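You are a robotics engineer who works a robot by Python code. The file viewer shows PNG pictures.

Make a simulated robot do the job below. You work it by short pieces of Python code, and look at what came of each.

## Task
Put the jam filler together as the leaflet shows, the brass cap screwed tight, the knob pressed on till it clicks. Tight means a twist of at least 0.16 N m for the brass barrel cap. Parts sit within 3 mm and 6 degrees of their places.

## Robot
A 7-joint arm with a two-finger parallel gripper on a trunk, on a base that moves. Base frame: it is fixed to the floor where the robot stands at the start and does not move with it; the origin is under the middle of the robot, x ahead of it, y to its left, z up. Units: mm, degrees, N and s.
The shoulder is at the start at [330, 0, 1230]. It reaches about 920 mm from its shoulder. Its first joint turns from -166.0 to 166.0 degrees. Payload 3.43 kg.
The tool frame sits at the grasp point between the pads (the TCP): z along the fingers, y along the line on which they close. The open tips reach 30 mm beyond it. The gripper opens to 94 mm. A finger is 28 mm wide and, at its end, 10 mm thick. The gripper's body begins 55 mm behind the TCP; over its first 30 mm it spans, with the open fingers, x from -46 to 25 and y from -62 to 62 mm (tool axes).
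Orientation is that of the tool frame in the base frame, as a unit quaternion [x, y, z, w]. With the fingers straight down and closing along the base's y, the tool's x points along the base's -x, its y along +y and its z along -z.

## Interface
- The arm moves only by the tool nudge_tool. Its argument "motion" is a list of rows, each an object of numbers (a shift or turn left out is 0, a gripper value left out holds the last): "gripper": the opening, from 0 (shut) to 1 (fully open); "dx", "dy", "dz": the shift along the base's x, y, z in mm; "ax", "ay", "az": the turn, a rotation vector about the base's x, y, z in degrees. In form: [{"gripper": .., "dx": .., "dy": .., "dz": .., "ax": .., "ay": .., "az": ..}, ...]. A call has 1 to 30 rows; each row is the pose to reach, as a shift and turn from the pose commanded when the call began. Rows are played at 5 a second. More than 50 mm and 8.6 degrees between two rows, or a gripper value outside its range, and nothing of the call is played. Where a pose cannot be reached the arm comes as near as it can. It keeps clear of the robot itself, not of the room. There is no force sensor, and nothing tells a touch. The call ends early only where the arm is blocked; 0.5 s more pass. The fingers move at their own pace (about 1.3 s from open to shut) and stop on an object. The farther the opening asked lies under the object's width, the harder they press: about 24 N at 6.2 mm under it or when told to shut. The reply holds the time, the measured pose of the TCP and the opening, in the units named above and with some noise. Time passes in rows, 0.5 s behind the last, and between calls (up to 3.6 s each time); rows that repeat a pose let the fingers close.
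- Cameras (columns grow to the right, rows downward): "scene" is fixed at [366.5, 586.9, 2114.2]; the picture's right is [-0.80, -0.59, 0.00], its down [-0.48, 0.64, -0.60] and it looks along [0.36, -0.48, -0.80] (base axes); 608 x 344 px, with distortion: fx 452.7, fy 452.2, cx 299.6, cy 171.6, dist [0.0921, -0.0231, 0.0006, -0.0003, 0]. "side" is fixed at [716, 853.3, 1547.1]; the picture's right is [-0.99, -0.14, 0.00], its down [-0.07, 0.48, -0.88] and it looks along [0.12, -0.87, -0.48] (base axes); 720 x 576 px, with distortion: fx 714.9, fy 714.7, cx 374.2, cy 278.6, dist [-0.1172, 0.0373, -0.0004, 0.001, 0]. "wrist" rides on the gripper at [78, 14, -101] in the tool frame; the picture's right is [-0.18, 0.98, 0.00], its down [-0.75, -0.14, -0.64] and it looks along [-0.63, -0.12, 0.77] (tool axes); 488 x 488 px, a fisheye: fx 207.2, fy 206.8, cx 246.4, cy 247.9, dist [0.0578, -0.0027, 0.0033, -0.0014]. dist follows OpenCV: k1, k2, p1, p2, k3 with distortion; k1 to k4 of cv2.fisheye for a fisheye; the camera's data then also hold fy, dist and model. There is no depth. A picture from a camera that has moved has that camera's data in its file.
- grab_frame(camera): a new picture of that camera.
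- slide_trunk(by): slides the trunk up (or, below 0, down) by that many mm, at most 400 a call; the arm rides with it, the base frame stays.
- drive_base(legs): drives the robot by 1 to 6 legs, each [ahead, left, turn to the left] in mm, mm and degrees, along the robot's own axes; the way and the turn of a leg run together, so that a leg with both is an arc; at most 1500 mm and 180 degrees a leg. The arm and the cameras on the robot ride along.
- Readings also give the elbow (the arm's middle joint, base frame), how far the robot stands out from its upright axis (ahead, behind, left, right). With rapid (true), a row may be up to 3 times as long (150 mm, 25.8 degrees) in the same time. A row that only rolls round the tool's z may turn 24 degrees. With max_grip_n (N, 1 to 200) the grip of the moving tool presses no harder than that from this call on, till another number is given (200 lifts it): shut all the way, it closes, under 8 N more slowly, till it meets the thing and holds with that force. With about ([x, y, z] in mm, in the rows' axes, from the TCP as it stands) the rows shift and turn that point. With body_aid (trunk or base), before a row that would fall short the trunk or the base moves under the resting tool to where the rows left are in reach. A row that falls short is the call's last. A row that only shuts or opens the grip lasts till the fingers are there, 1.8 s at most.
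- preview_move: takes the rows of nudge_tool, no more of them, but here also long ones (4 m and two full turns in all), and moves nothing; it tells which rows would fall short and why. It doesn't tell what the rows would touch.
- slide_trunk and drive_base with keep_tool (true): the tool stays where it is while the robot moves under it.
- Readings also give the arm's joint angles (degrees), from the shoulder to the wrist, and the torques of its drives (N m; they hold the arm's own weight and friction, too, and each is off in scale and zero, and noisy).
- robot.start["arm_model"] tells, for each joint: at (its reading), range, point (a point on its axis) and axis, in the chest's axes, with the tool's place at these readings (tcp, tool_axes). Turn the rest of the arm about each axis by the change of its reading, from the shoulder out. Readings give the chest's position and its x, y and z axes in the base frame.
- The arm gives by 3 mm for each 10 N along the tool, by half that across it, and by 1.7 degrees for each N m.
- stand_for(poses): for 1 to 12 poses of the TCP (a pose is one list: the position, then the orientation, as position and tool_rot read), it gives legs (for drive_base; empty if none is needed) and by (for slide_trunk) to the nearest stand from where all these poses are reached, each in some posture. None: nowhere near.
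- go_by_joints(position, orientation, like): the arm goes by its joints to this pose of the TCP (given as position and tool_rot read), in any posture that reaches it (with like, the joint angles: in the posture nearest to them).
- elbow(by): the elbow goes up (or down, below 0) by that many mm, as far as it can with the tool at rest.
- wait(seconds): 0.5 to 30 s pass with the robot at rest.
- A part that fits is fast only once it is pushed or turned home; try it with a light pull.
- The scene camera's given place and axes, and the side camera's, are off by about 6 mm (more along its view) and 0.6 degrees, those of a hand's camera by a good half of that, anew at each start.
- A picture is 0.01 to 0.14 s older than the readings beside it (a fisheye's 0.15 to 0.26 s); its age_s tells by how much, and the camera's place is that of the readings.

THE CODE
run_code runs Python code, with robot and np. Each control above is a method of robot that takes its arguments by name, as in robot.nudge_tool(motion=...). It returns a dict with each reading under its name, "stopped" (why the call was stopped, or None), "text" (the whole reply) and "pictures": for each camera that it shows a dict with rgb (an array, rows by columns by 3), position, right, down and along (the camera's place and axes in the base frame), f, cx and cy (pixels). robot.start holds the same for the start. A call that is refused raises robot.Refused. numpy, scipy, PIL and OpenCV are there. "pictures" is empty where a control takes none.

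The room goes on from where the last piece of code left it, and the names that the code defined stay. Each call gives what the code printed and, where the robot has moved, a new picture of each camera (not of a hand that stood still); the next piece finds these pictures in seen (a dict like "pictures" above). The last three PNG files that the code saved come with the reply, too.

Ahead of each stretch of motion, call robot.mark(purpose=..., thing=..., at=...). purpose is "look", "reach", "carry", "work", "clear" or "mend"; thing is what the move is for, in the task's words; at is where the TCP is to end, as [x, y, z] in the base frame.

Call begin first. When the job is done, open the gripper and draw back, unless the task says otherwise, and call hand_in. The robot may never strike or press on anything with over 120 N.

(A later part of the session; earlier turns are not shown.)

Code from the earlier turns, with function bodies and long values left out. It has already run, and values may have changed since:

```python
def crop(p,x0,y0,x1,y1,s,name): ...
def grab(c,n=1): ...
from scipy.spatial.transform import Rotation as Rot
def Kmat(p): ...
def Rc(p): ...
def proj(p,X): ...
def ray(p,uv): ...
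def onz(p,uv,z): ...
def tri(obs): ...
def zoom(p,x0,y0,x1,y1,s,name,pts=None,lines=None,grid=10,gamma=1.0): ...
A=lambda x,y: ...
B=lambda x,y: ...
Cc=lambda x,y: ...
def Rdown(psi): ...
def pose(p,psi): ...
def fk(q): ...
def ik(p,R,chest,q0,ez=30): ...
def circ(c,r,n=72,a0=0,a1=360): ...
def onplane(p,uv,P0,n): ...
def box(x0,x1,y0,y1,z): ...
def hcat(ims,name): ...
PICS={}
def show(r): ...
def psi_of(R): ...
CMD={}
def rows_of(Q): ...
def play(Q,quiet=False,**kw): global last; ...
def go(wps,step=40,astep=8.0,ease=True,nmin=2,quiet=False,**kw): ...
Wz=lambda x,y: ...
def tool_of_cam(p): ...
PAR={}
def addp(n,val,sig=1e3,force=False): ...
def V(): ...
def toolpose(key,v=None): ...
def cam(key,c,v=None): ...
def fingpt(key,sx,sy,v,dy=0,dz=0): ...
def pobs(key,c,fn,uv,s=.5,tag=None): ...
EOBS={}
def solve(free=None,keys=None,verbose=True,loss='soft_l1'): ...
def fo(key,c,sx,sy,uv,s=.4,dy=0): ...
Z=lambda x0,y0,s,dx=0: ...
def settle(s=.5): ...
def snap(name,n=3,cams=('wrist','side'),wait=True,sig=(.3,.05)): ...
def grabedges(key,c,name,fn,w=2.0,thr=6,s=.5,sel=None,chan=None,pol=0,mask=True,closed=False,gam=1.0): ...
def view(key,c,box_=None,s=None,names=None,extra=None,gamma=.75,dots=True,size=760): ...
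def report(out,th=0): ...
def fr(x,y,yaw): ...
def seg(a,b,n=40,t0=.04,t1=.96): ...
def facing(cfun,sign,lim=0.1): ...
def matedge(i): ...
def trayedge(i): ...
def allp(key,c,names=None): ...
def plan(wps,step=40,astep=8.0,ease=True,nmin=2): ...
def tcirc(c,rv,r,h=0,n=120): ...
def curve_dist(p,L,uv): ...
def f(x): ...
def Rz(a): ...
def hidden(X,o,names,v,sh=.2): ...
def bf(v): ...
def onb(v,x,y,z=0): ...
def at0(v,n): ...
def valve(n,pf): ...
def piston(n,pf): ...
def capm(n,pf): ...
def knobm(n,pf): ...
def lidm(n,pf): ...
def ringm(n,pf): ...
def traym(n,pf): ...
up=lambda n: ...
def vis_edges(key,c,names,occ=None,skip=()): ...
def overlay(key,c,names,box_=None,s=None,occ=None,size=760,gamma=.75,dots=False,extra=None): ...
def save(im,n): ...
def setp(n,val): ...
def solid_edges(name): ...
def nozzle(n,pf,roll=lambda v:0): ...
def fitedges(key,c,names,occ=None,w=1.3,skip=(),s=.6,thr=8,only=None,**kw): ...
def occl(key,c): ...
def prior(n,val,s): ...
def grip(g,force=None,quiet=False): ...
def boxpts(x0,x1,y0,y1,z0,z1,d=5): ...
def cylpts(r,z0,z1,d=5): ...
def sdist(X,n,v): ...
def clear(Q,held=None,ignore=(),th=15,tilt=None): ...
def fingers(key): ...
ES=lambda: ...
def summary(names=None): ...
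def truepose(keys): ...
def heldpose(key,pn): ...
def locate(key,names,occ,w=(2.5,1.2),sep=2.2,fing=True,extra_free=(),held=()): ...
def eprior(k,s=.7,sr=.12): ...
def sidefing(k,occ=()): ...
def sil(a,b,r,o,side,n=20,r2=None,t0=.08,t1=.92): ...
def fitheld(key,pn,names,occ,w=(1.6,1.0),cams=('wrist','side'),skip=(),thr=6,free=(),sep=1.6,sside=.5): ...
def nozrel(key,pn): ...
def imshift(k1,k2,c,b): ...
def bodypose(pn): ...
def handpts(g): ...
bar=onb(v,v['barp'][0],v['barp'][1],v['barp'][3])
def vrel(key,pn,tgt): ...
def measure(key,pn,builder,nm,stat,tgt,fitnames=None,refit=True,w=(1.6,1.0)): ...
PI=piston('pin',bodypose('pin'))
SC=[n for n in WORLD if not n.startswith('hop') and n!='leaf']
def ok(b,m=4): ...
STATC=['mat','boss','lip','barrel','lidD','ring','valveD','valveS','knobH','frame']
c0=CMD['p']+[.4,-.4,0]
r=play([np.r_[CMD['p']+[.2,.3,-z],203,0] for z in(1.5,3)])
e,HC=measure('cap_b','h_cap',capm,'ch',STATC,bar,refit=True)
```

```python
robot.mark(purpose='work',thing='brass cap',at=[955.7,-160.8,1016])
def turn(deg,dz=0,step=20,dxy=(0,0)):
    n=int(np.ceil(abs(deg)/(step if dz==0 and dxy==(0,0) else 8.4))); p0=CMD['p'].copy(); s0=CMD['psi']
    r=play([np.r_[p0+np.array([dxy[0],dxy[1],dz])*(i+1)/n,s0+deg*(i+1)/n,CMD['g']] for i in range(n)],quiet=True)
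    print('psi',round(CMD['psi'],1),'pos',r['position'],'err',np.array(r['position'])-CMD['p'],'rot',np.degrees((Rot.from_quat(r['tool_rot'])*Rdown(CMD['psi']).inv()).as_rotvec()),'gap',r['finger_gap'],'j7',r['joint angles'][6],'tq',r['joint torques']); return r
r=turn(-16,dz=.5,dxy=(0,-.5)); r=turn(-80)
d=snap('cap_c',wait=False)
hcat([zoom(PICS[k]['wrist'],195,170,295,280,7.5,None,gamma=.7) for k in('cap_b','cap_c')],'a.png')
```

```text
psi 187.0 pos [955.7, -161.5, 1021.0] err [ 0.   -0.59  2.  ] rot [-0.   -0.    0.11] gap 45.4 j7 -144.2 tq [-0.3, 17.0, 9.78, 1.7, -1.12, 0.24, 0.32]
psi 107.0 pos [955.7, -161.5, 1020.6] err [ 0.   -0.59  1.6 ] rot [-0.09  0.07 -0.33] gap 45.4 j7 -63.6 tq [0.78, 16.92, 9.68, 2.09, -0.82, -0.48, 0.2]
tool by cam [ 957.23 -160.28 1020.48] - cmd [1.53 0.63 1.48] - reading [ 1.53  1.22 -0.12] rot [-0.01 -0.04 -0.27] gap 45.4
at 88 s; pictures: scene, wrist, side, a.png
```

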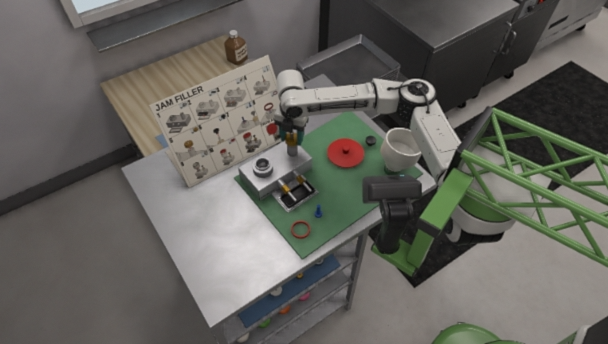

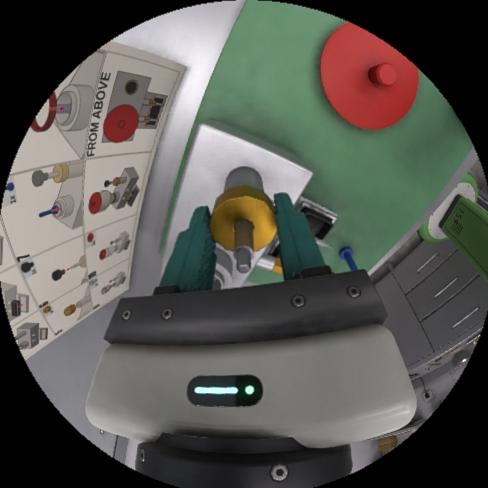

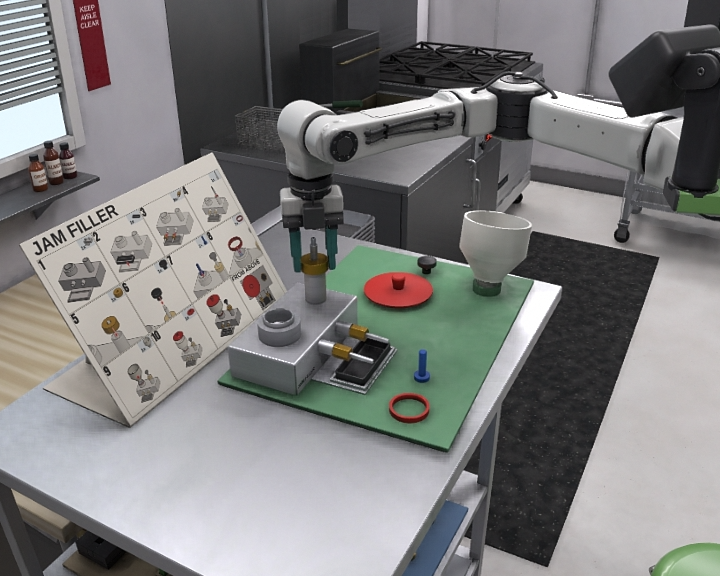

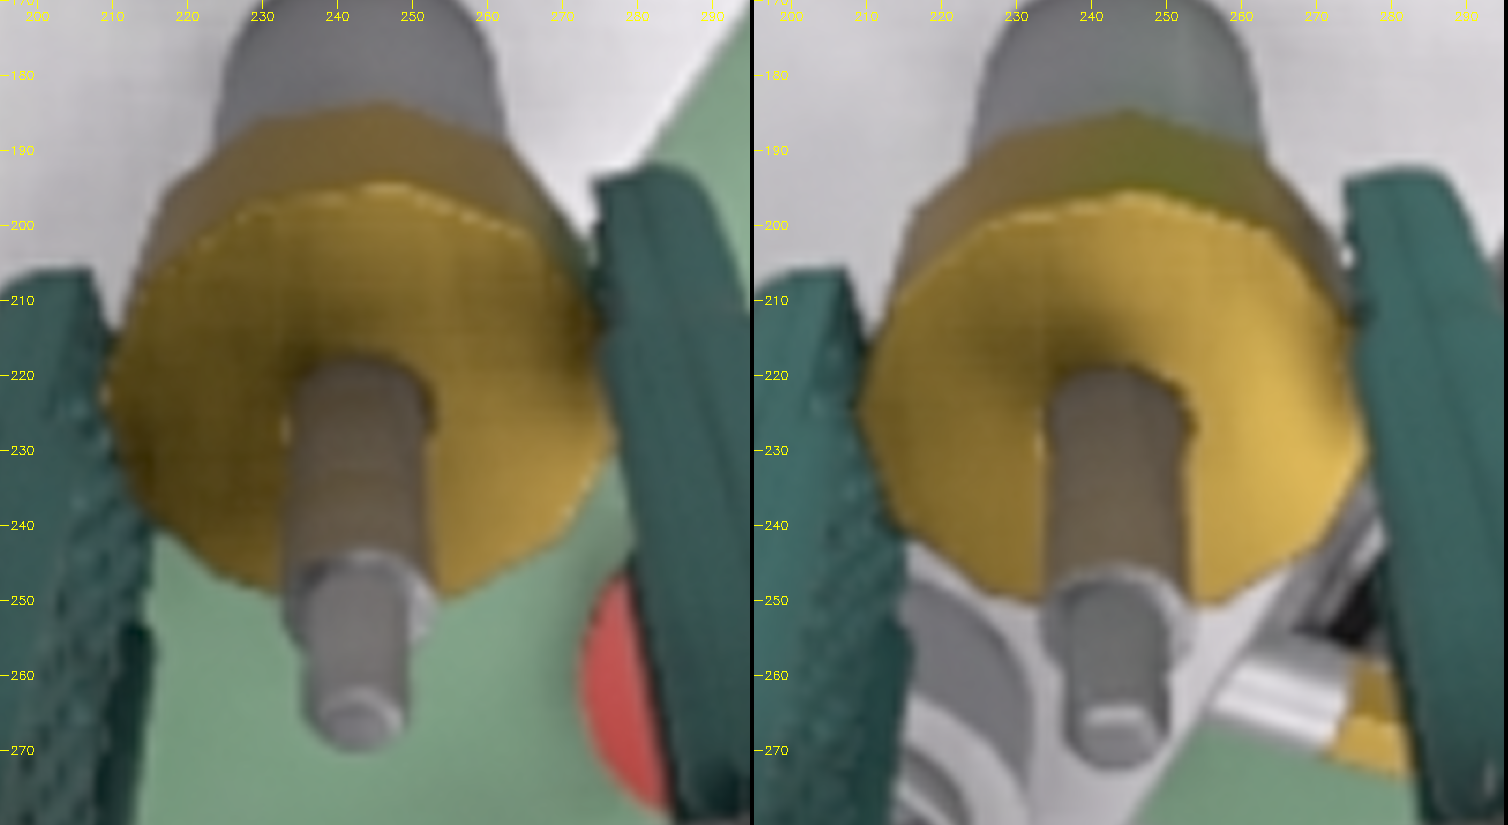

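```python
r=turn(-8,dz=-.8); r=turn(-80)
if r['joint torques'][6]<.36:
    r=turn(-8,dz=-.7); r=turn(-60)
d=snap('cap_d',wait=False)
hcat([zoom(PICS[k]['wrist'],195,170,295,280,7.5,None,gamma=.7) for k in('cap_c','cap_d')],'a.png')
```

```text
psi 99.0 pos [955.7, -161.5, 1020.6] err [ 0.   -0.59  2.4 ] rot [-0.07 -0.09 -0.24] gap 45.4 j7 -55.7 tq [-0.56, 16.92, 9.75, 1.76, -0.88, -0.15, 0.17]
psi 19.0 pos [956.7, -160.9, 1020.9] err [1.   0.01 2.7 ] rot [-0.02  0.11 -0.24] gap 45.4 j7 24.3 tq [-0.72, 16.31, 10.14, 1.28, -1.01, -0.07, 0.26]
psi 11.0 pos [956.7, -160.9, 1020.9] err [1.   0.01 3.4 ] rot [-0.11 -0.01 -0.45] gap 45.4 j7 32.5 tq [-1.7, 15.63, 8.78, 2.55, -0.5, -0.09, 0.17]
psi -49.0 pos [956.7, -160.9, 1020.5] err [1.   0.01 3.  ] rot [-0.1   0.05 -0.18] gap 45.4 j7 92.2 tq [-1.15, 15.61, 8.55, 1.66, -0.67, 0.02, 0.26]
tool by cam [ 956.42 -160.64 1020.03] - cmd [0.72 0.27 2.53] - reading [-0.28  0.26 -0.47] rot [-0.   -0.04 -0.14] gap 45.4
at 91 s; pictures: scene, wrist, side, a.png
```

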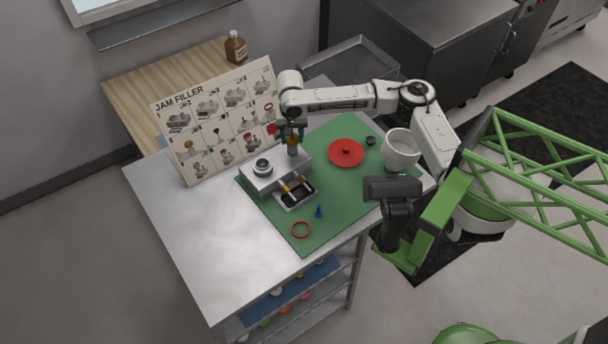

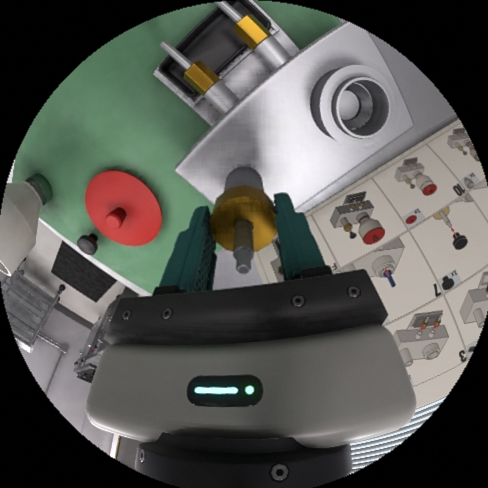

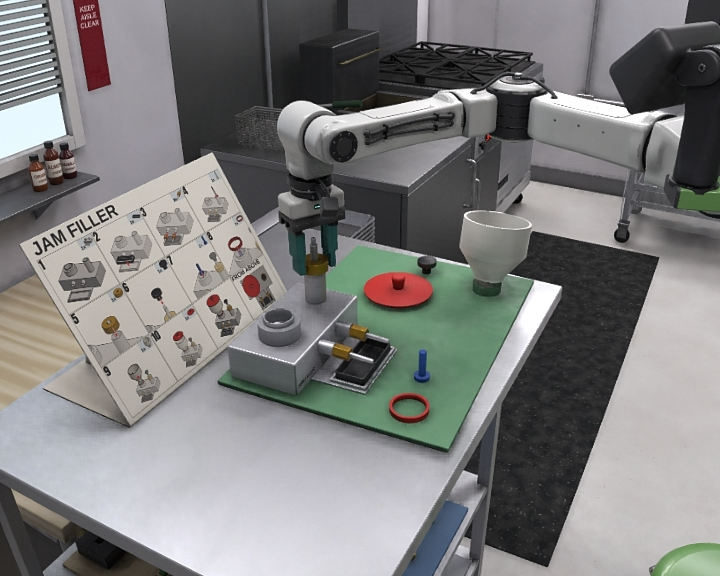

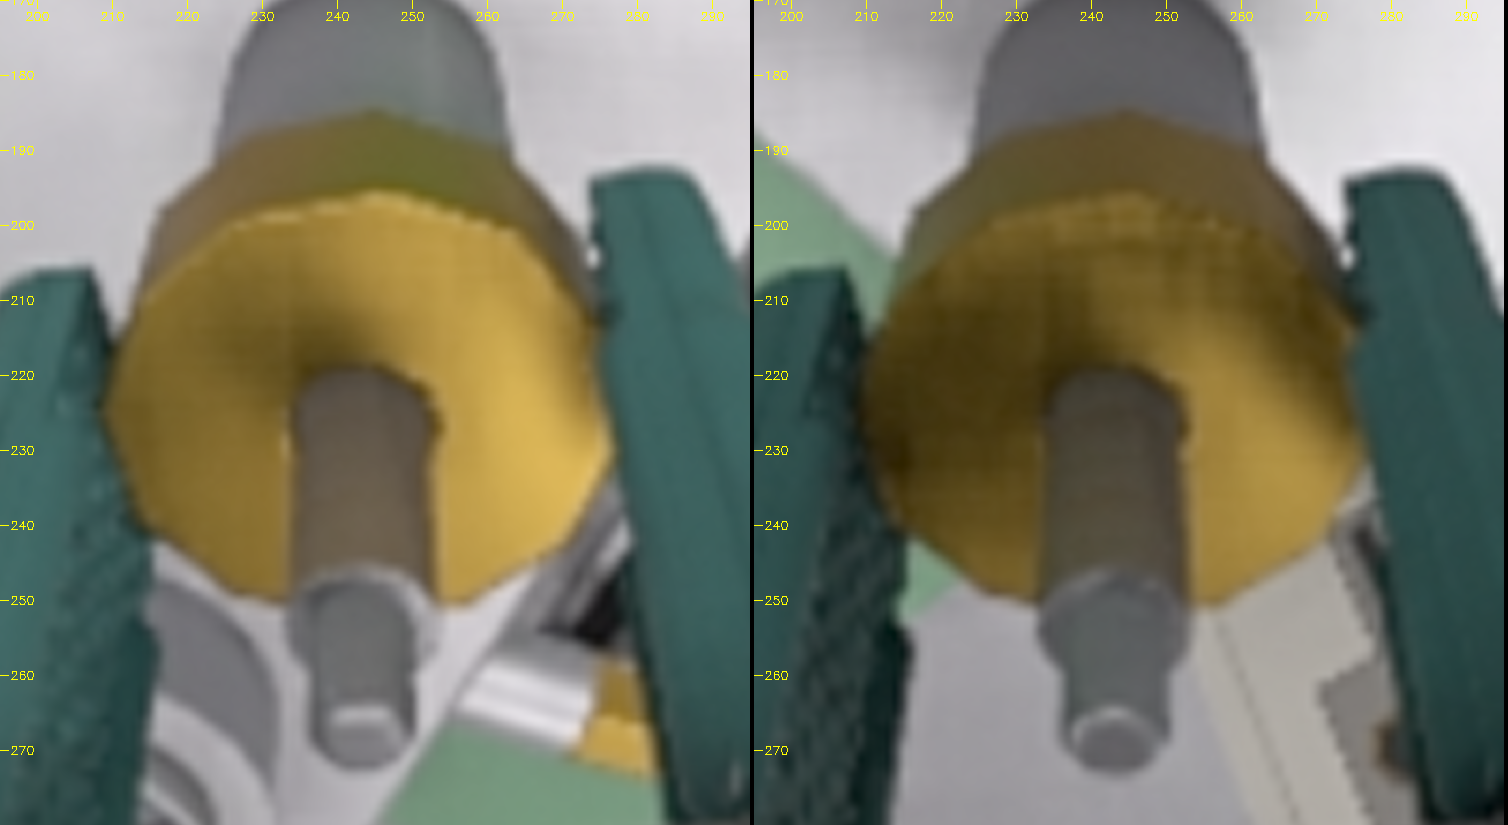

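```python
for k in('cap_c','cap_d'):
    eprior(k,1,.4); pn='h_'+k; addp(pn,PAR['h_cap']['v']+[0,0,1.2,0,0,0],[1,.6,1.5,.5,.5,.01]); H=capm('ch',heldpose(k,pn))
    locate(k,STATC+['pinR'],SC+H,w=(3,2,1.2)); fitheld(k,pn,H,SC+H,w=(1.5,1)); vrel(k,pn,bar)
hcat([zoom(PICS[k]['side'],292,232,340,290,10,None,gamma=.7) for k in('cap_b','cap_c','cap_d')],'a.png')
zoom(PICS['cap_c']['wrist'],0,60,180,370,4.5,'b.png')
zoom(PICS['cap_d']['wrist'],300,50,400,150,10,'c.png')
```

```text
cap_c 282 e [-0.41  0.3  -0.22 -0.05  0.28  1.7 ] +- [0.08 0.16 0.17 0.06 0.03 0.04]
cap_c [ 956.41 -160.21 1020.26] -reading [ 0.71  1.29 -0.34] -cam [-0.82  0.06 -0.22] -cmd [0.71 0.69 1.26] rot-cmd [-0.06  0.24  1.43]
h_cap_c [ -0.13   0.54 -31.65   0.02  -0.06   0.  ] +- [0.13 0.12 0.14 0.38 0.31 0.01]
bottom - target [ 0.42 -0.   -5.95] tilt (x,y) deg [0.28 0.01]
cap_d 310 e [-0.32 -0.26  1.76  0.07 -0.03  1.05] +- [0.13 0.15 0.15 0.06 0.07 0.04]
cap_d [ 956.38 -160.52 1021.79] -reading [-0.32  0.38  1.29] -cam [-0.04  0.12  1.76] -cmd [0.68 0.39 4.29] rot-cmd [ 0.07 -0.06  0.91]
h_cap_d [  0.1    0.57 -31.94  -0.08  -0.27   0.  ] +- [0.19 0.12 0.28 0.4  0.33 0.01]
bottom - target [ 0.83 -0.24 -4.72] tilt (x,y) deg [-0.18  0.19]
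at 91 s; pictures: a.png, b.png, c.png
```

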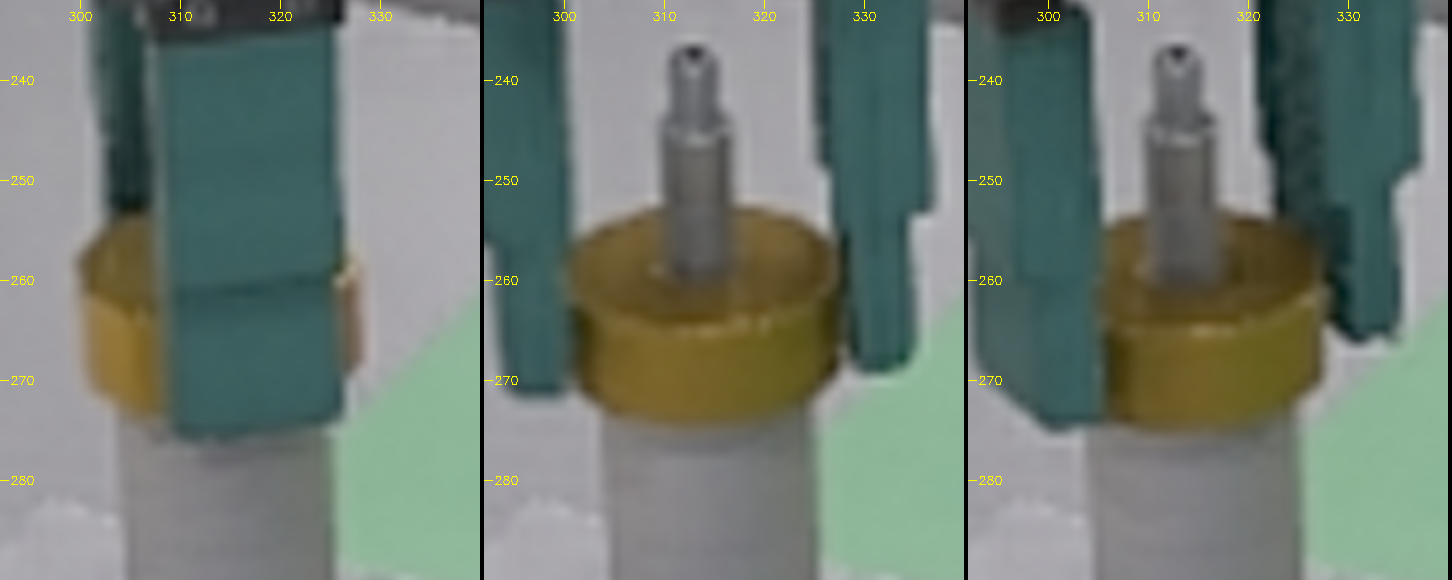

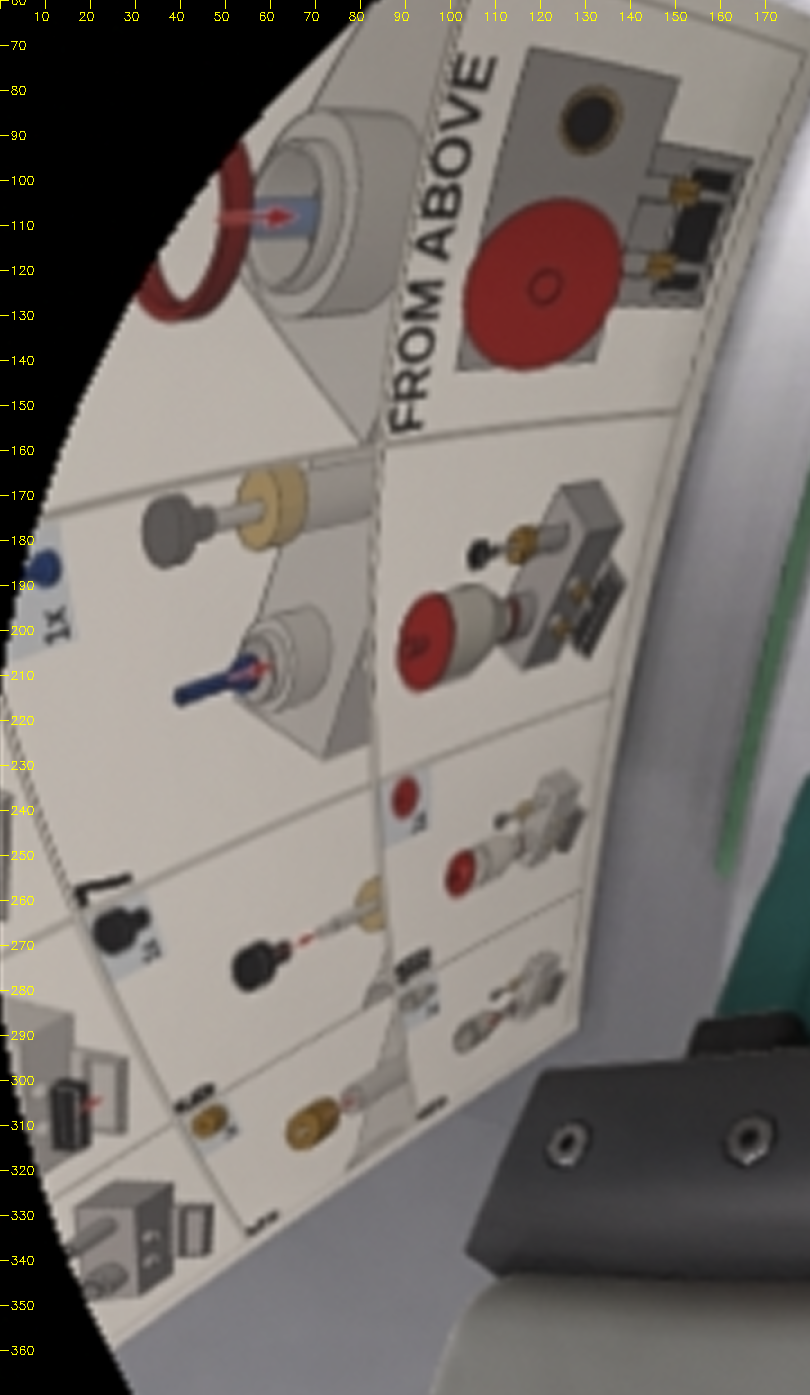

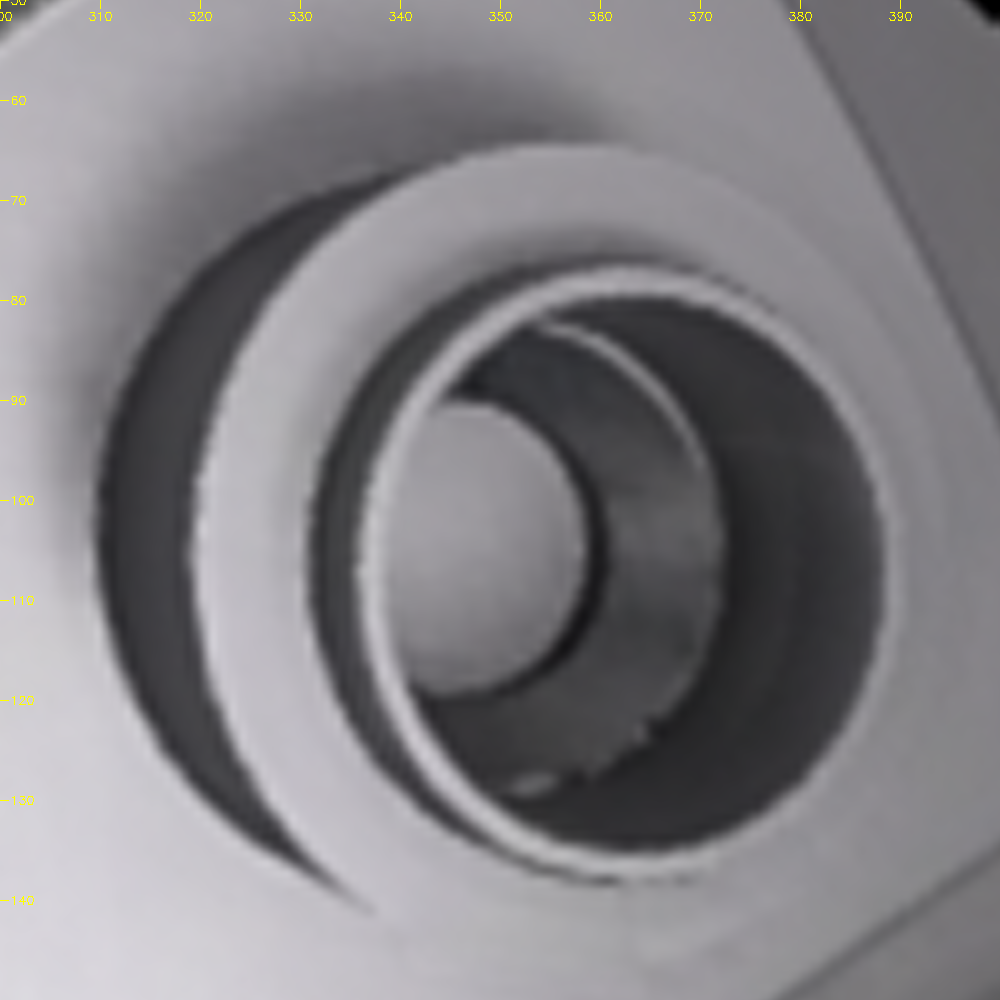

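```python
for k in [k for k in EOBS if k[0] in('cap_c','cap_d')]: del EOBS[k]
r=turn(-40)
if r['joint torques'][6]<.4: r=turn(-34,step=17)
d=snap('cap_e'); print(d['r']['joint torques'])
hcat([zoom(PICS[k]['wrist'],195,170,295,280,7.5,None,gamma=.7) for k in('cap_d','cap_e')],'a.png')
hcat([zoom(PICS[k]['side'],292,232,340,290,10,None,gamma=.7) for k in('cap_c','cap_d','cap_e')],'b.png')
print('body shift',imshift('p0','cap_e','side',[225,300,300,398]))
```

```text
psi -89.0 pos [957.0, -160.4, 1019.2] err [1.3  0.51 1.7 ] rot [ 0.    0.   -0.19] gap 45.4 j7 132.2 tq [1.28, 16.41, 8.99, 1.89, -0.79, -0.38, 0.17]
psi -123.0 pos [956.9, -160.4, 1019.0] err [1.2  0.51 1.5 ] rot [ 0.    0.   -0.38] gap 45.4 j7 166.4 tq [-0.67, 15.99, 8.9, 2.6, -0.25, -0.48, 0.26]
tool by cam [ 956.09 -159.06 1019.38] - cmd [0.4  1.84 1.88] - reading [-0.81  1.34  0.38] rot [-0.1  -0.02 -0.25] gap 45.4
[0.01, 16.54, 9.02, 3.15, -0.18, -0.42, 0.26]
body shift [-0.    0.03]
at 94 s; pictures: scene, wrist, side, a.png, b.png
```

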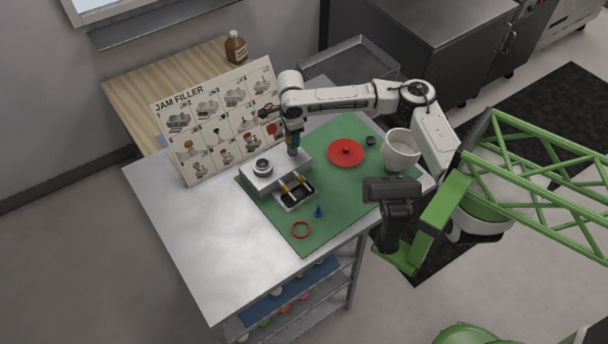

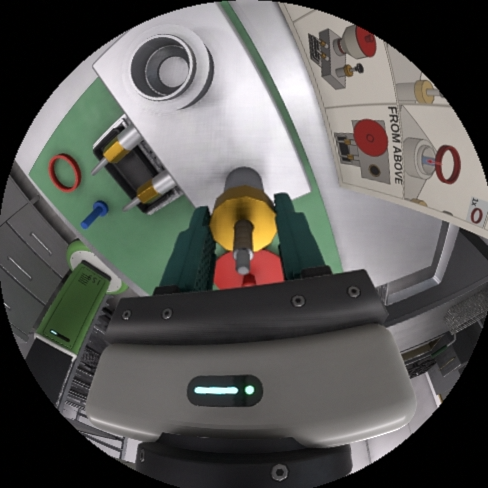

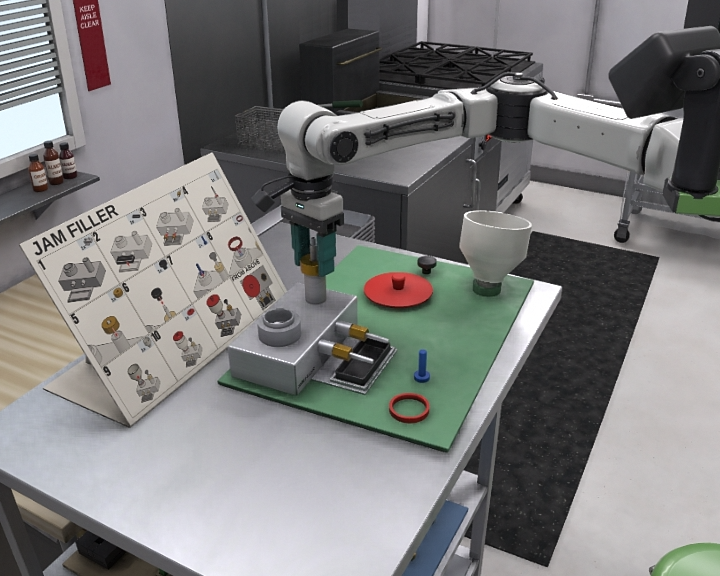

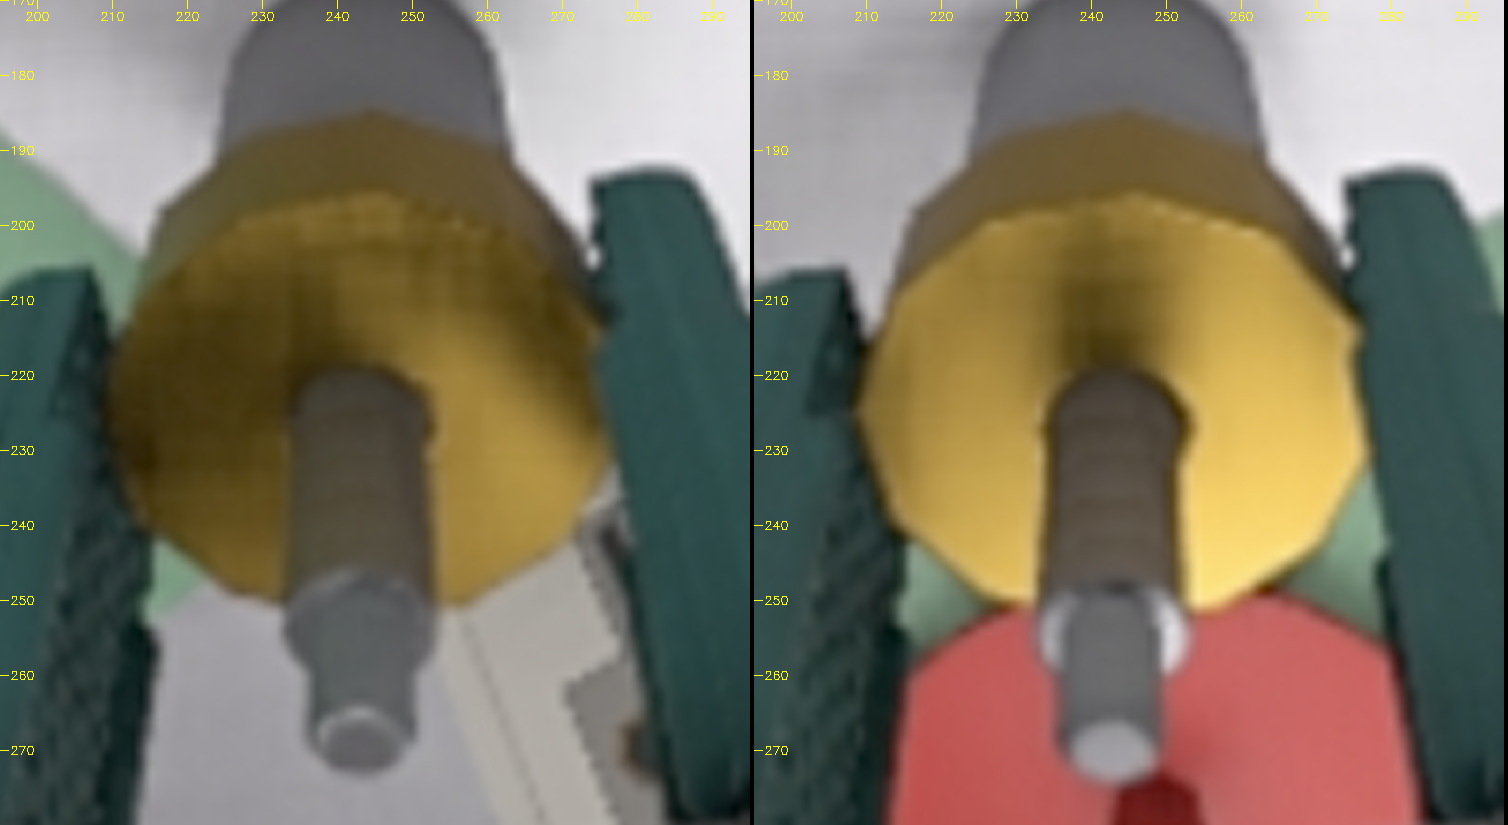

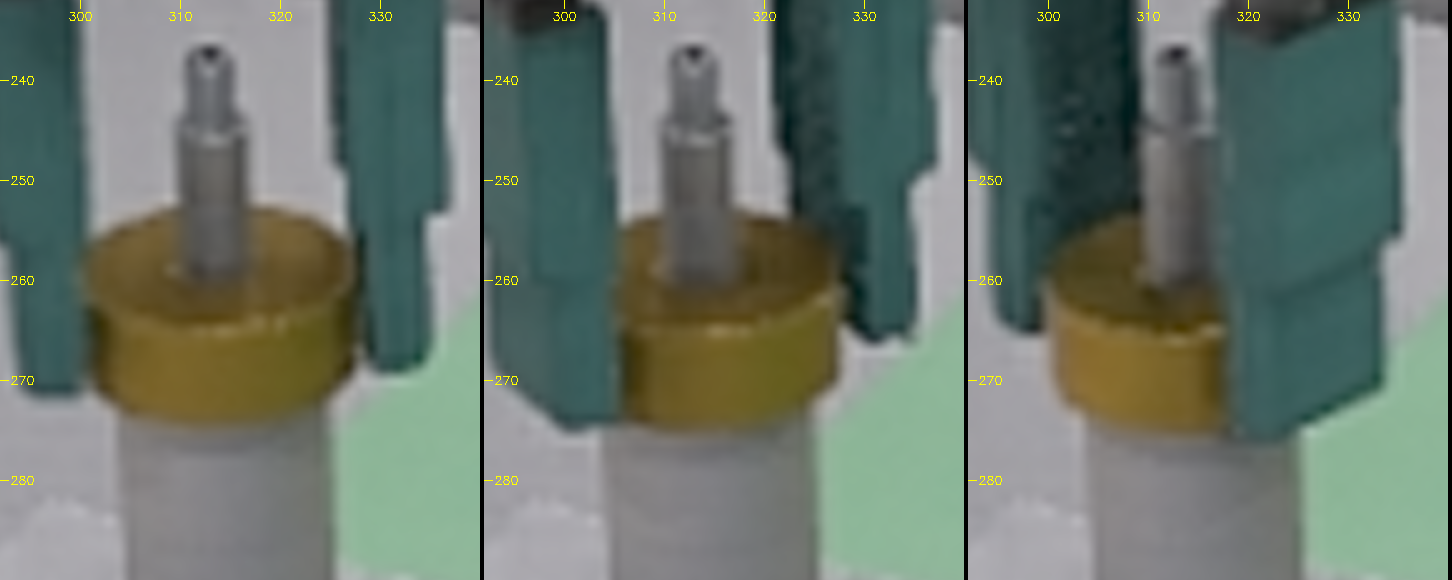

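```python
grip(56,quiet=True)
n=14; p0=CMD['p'].copy(); s0=CMD['psi']
r=play([np.r_[p0,s0+330*(i+1)/n,56] for i in range(n)])
grip(0,16)
r=turn(-8,dz=-1.2); r=turn(-60)
d=snap('cap_f',wait=False)
hcat([zoom(PICS[k]['wrist'],195,170,295,280,7.5,None,gamma=.7) for k in('cap_e','cap_f')],'a.png')
```

```text
{'stopped': None, 't': 97.8, 'position': [956.7, -162.3, 1017.3], 'tool_rot': [0.972, 0.234, 0.0, -0.001], 'finger_gap': 56.6, 'joint angles': [48.0, 89.9, -91.1, 90.8, 90.0, -89.0, -164.4], 'joint torques': [-0.86, 18.32, 11.61, 1.38, -0.95, -0.08, 0.16], 'elbow': [649.4, -308.8, 1228.2]}
cmd [ 955.7  -160.91 1017.5 ] 207.0 err [ 1.   -1.39 -0.2 ] rot err [0.11 0.03 0.07]
{'stopped': None, 't': 98.9, 'position': [956.2, -161.2, 1017.2], 'tool_rot': [0.972, 0.233, -0.002, -0.001], 'finger_gap': 45.3, 'joint angles': [47.9, 89.9, -91.0, 90.9, 90.1, -89.1, -164.0], 'joint torques': [0.39, 19.67, 11.41, 0.2, -1.76, 0.09, 0.17], 'elbow': [646.3, -312.0, 1228.9]}
cmd [ 955.7  -160.91 1017.5 ] 207.0 err [ 0.5  -0.29 -0.3 ] rot err [ 0.06  0.25 -0.04]
psi 199.0 pos [956.2, -161.1, 1017.2] err [ 0.5  -0.19  0.9 ] rot [0.08 0.24 0.34] gap 45.3 j7 -156.3 tq [-0.17, 18.29, 11.02, 0.97, -1.22, -0.03, 0.18]
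psi 139.0 pos [955.1, -160.8, 1017.9] err [-0.6   0.11  1.6 ] rot [-0.   -0.    0.04] gap 45.3 j7 -95.9 tq [1.46, 18.34, 10.48, 0.67, -1.7, 0.04, 0.21]
tool by cam [ 956.84 -159.39 1017.33] - cmd [1.14 1.52 1.03] - reading [ 1.74  1.41 -0.57] rot [0.08 0.05 0.1 ] gap 45.3
at 100 s; pictures: scene, wrist, side, a.png
```

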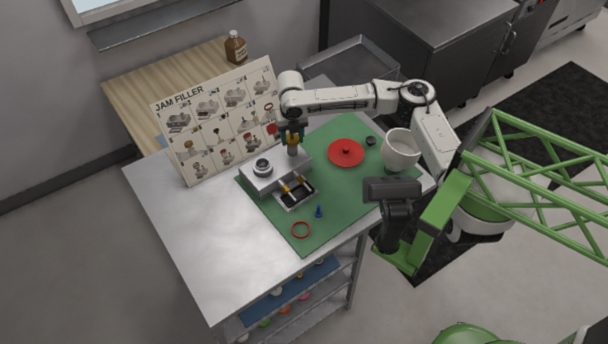

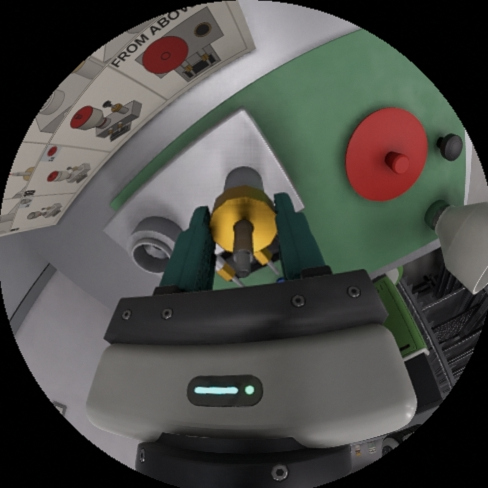

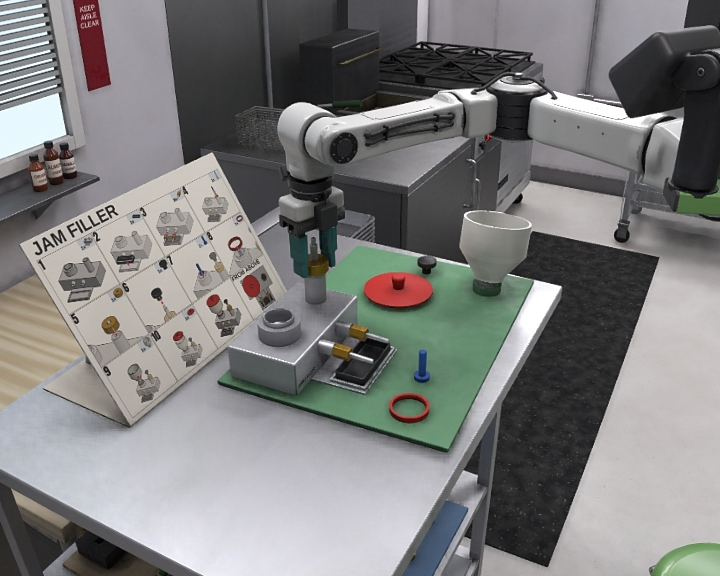

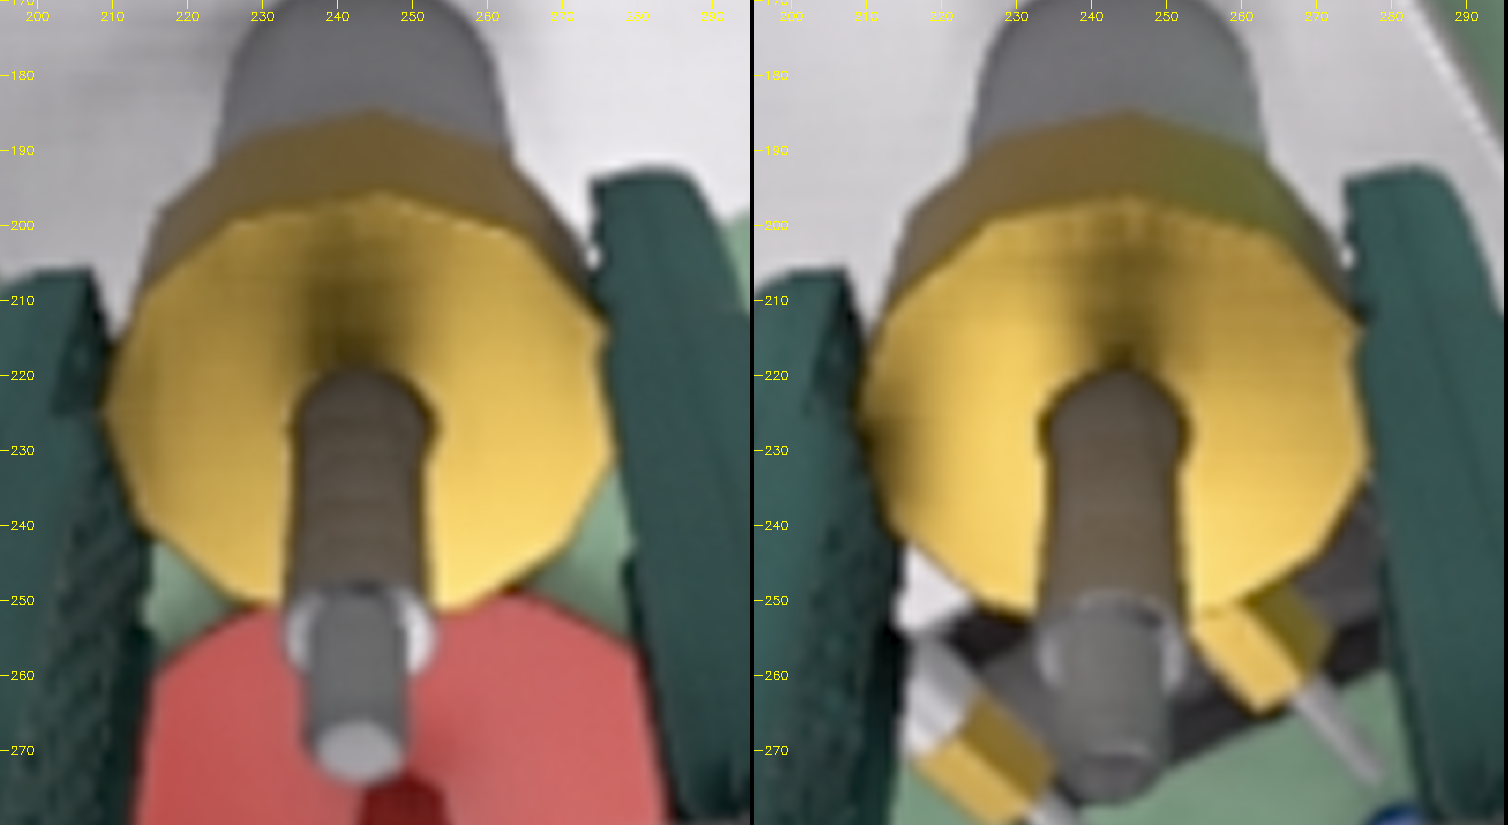

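```python
def tight(r): return r['joint torques'][6]>.36 or r['finger_gap']>45.75
i=0
while CMD['psi']>-120:
    r=turn(-min(44,CMD['psi']+123),step=22); i+=1
    if tight(r): break
    if i%2==1 and CMD['psi']>-110:
        r=turn(-8,dz=-.7)
        if tight(r): break
d=snap('cap_g'); print(d['r']['joint torques'],d['r']['finger_gap'])
hcat([zoom(PICS[k]['wrist'],195,170,295,280,7.5,None,gamma=.7) for k in('cap_f','cap_g')],'a.png')
hcat([zoom(PICS[k]['side'],292,232,340,290,10,None,gamma=.7) for k in('cap_e','cap_f','cap_g')],'b.png')
print('body shift',imshift('p0','cap_g','side',[225,300,300,398]))
```

```text
psi 95.0 pos [955.5, -160.6, 1017.7] err [-0.2   0.31  1.4 ] rot [0.16 0.01 0.11] gap 45.5 j7 -52.0 tq [2.25, 17.12, 9.51, 0.06, -1.49, -0.49, 0.25]
psi 87.0 pos [955.6, -160.6, 1017.6] err [-0.1   0.31  2.  ] rot [ 0.16 -0.17  0.08] gap 45.5 j7 -44.0 tq [3.3, 17.21, 9.3, 1.78, -0.88, -0.96, 0.17]
psi 43.0 pos [957.2, -160.1, 1016.2] err [1.5  0.81 0.6 ] rot [ 0.19 -0.17  0.18] gap 45.5 j7 0.1 tq [1.17, 16.84, 9.62, 2.5, -0.81, -0.5, 0.15]
psi -1.0 pos [957.4, -160.5, 1015.9] err [1.7  0.41 0.3 ] rot [-0.23 -0.23  0.2 ] gap 45.5 j7 44.1 tq [0.34, 16.83, 9.09, 2.69, -0.22, -0.67, 0.21]
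psi -9.0 pos [957.3, -160.6, 1015.8] err [1.6  0.31 0.9 ] rot [-0.03 -0.34  0.05] gap 45.5 j7 52.0 tq [0.18, 16.4, 8.56, 1.77, -0.76, -0.43, 0.18]
psi -53.0 pos [956.7, -161.3, 1015.6] err [ 1.   -0.39  0.7 ] rot [ 0.   -0.26  0.02] gap 45.5 j7 96.0 tq [1.71, 17.01, 9.3, 2.36, -0.22, -0.73, 0.21]
psi -97.0 pos [956.3, -161.3, 1015.4] err [ 0.6  -0.39  0.5 ] rot [-0.17 -0.15  0.11] gap 45.5 j7 140.1 tq [1.17, 16.86, 9.44, 2.03, -1.0, -0.33, 0.25]
psi -105.0 pos [956.2, -161.3, 1015.3] err [ 0.5  -0.39  1.1 ] rot [-0.18 -0.14  0.05] gap 45.5 j7 148.1 tq [0.09, 17.34, 10.13, 1.38, -1.49, 0.22, 0.16]
psi -123.0 pos [955.4, -160.5, 1015.5] err [-0.3   0.41  1.3 ] rot [ 0.    0.   -0.13] gap 45.5 j7 166.2 tq [-0.38, 16.61, 9.6, 1.2, -1.04, -0.05, 0.33]
tool by cam [ 956.77 -160.18 1015.46] - cmd [1.08 0.73 1.26] - reading [ 1.37  0.32 -0.04] rot [-0.18 -0.02 -0.07] gap 45.5
[-0.68, 16.94, 10.58, 1.12, -1.01, -0.06, 0.24] 45.5
body shift [0.03 0.  ]
at 107 s; pictures: scene, wrist, side, a.png, b.png
```

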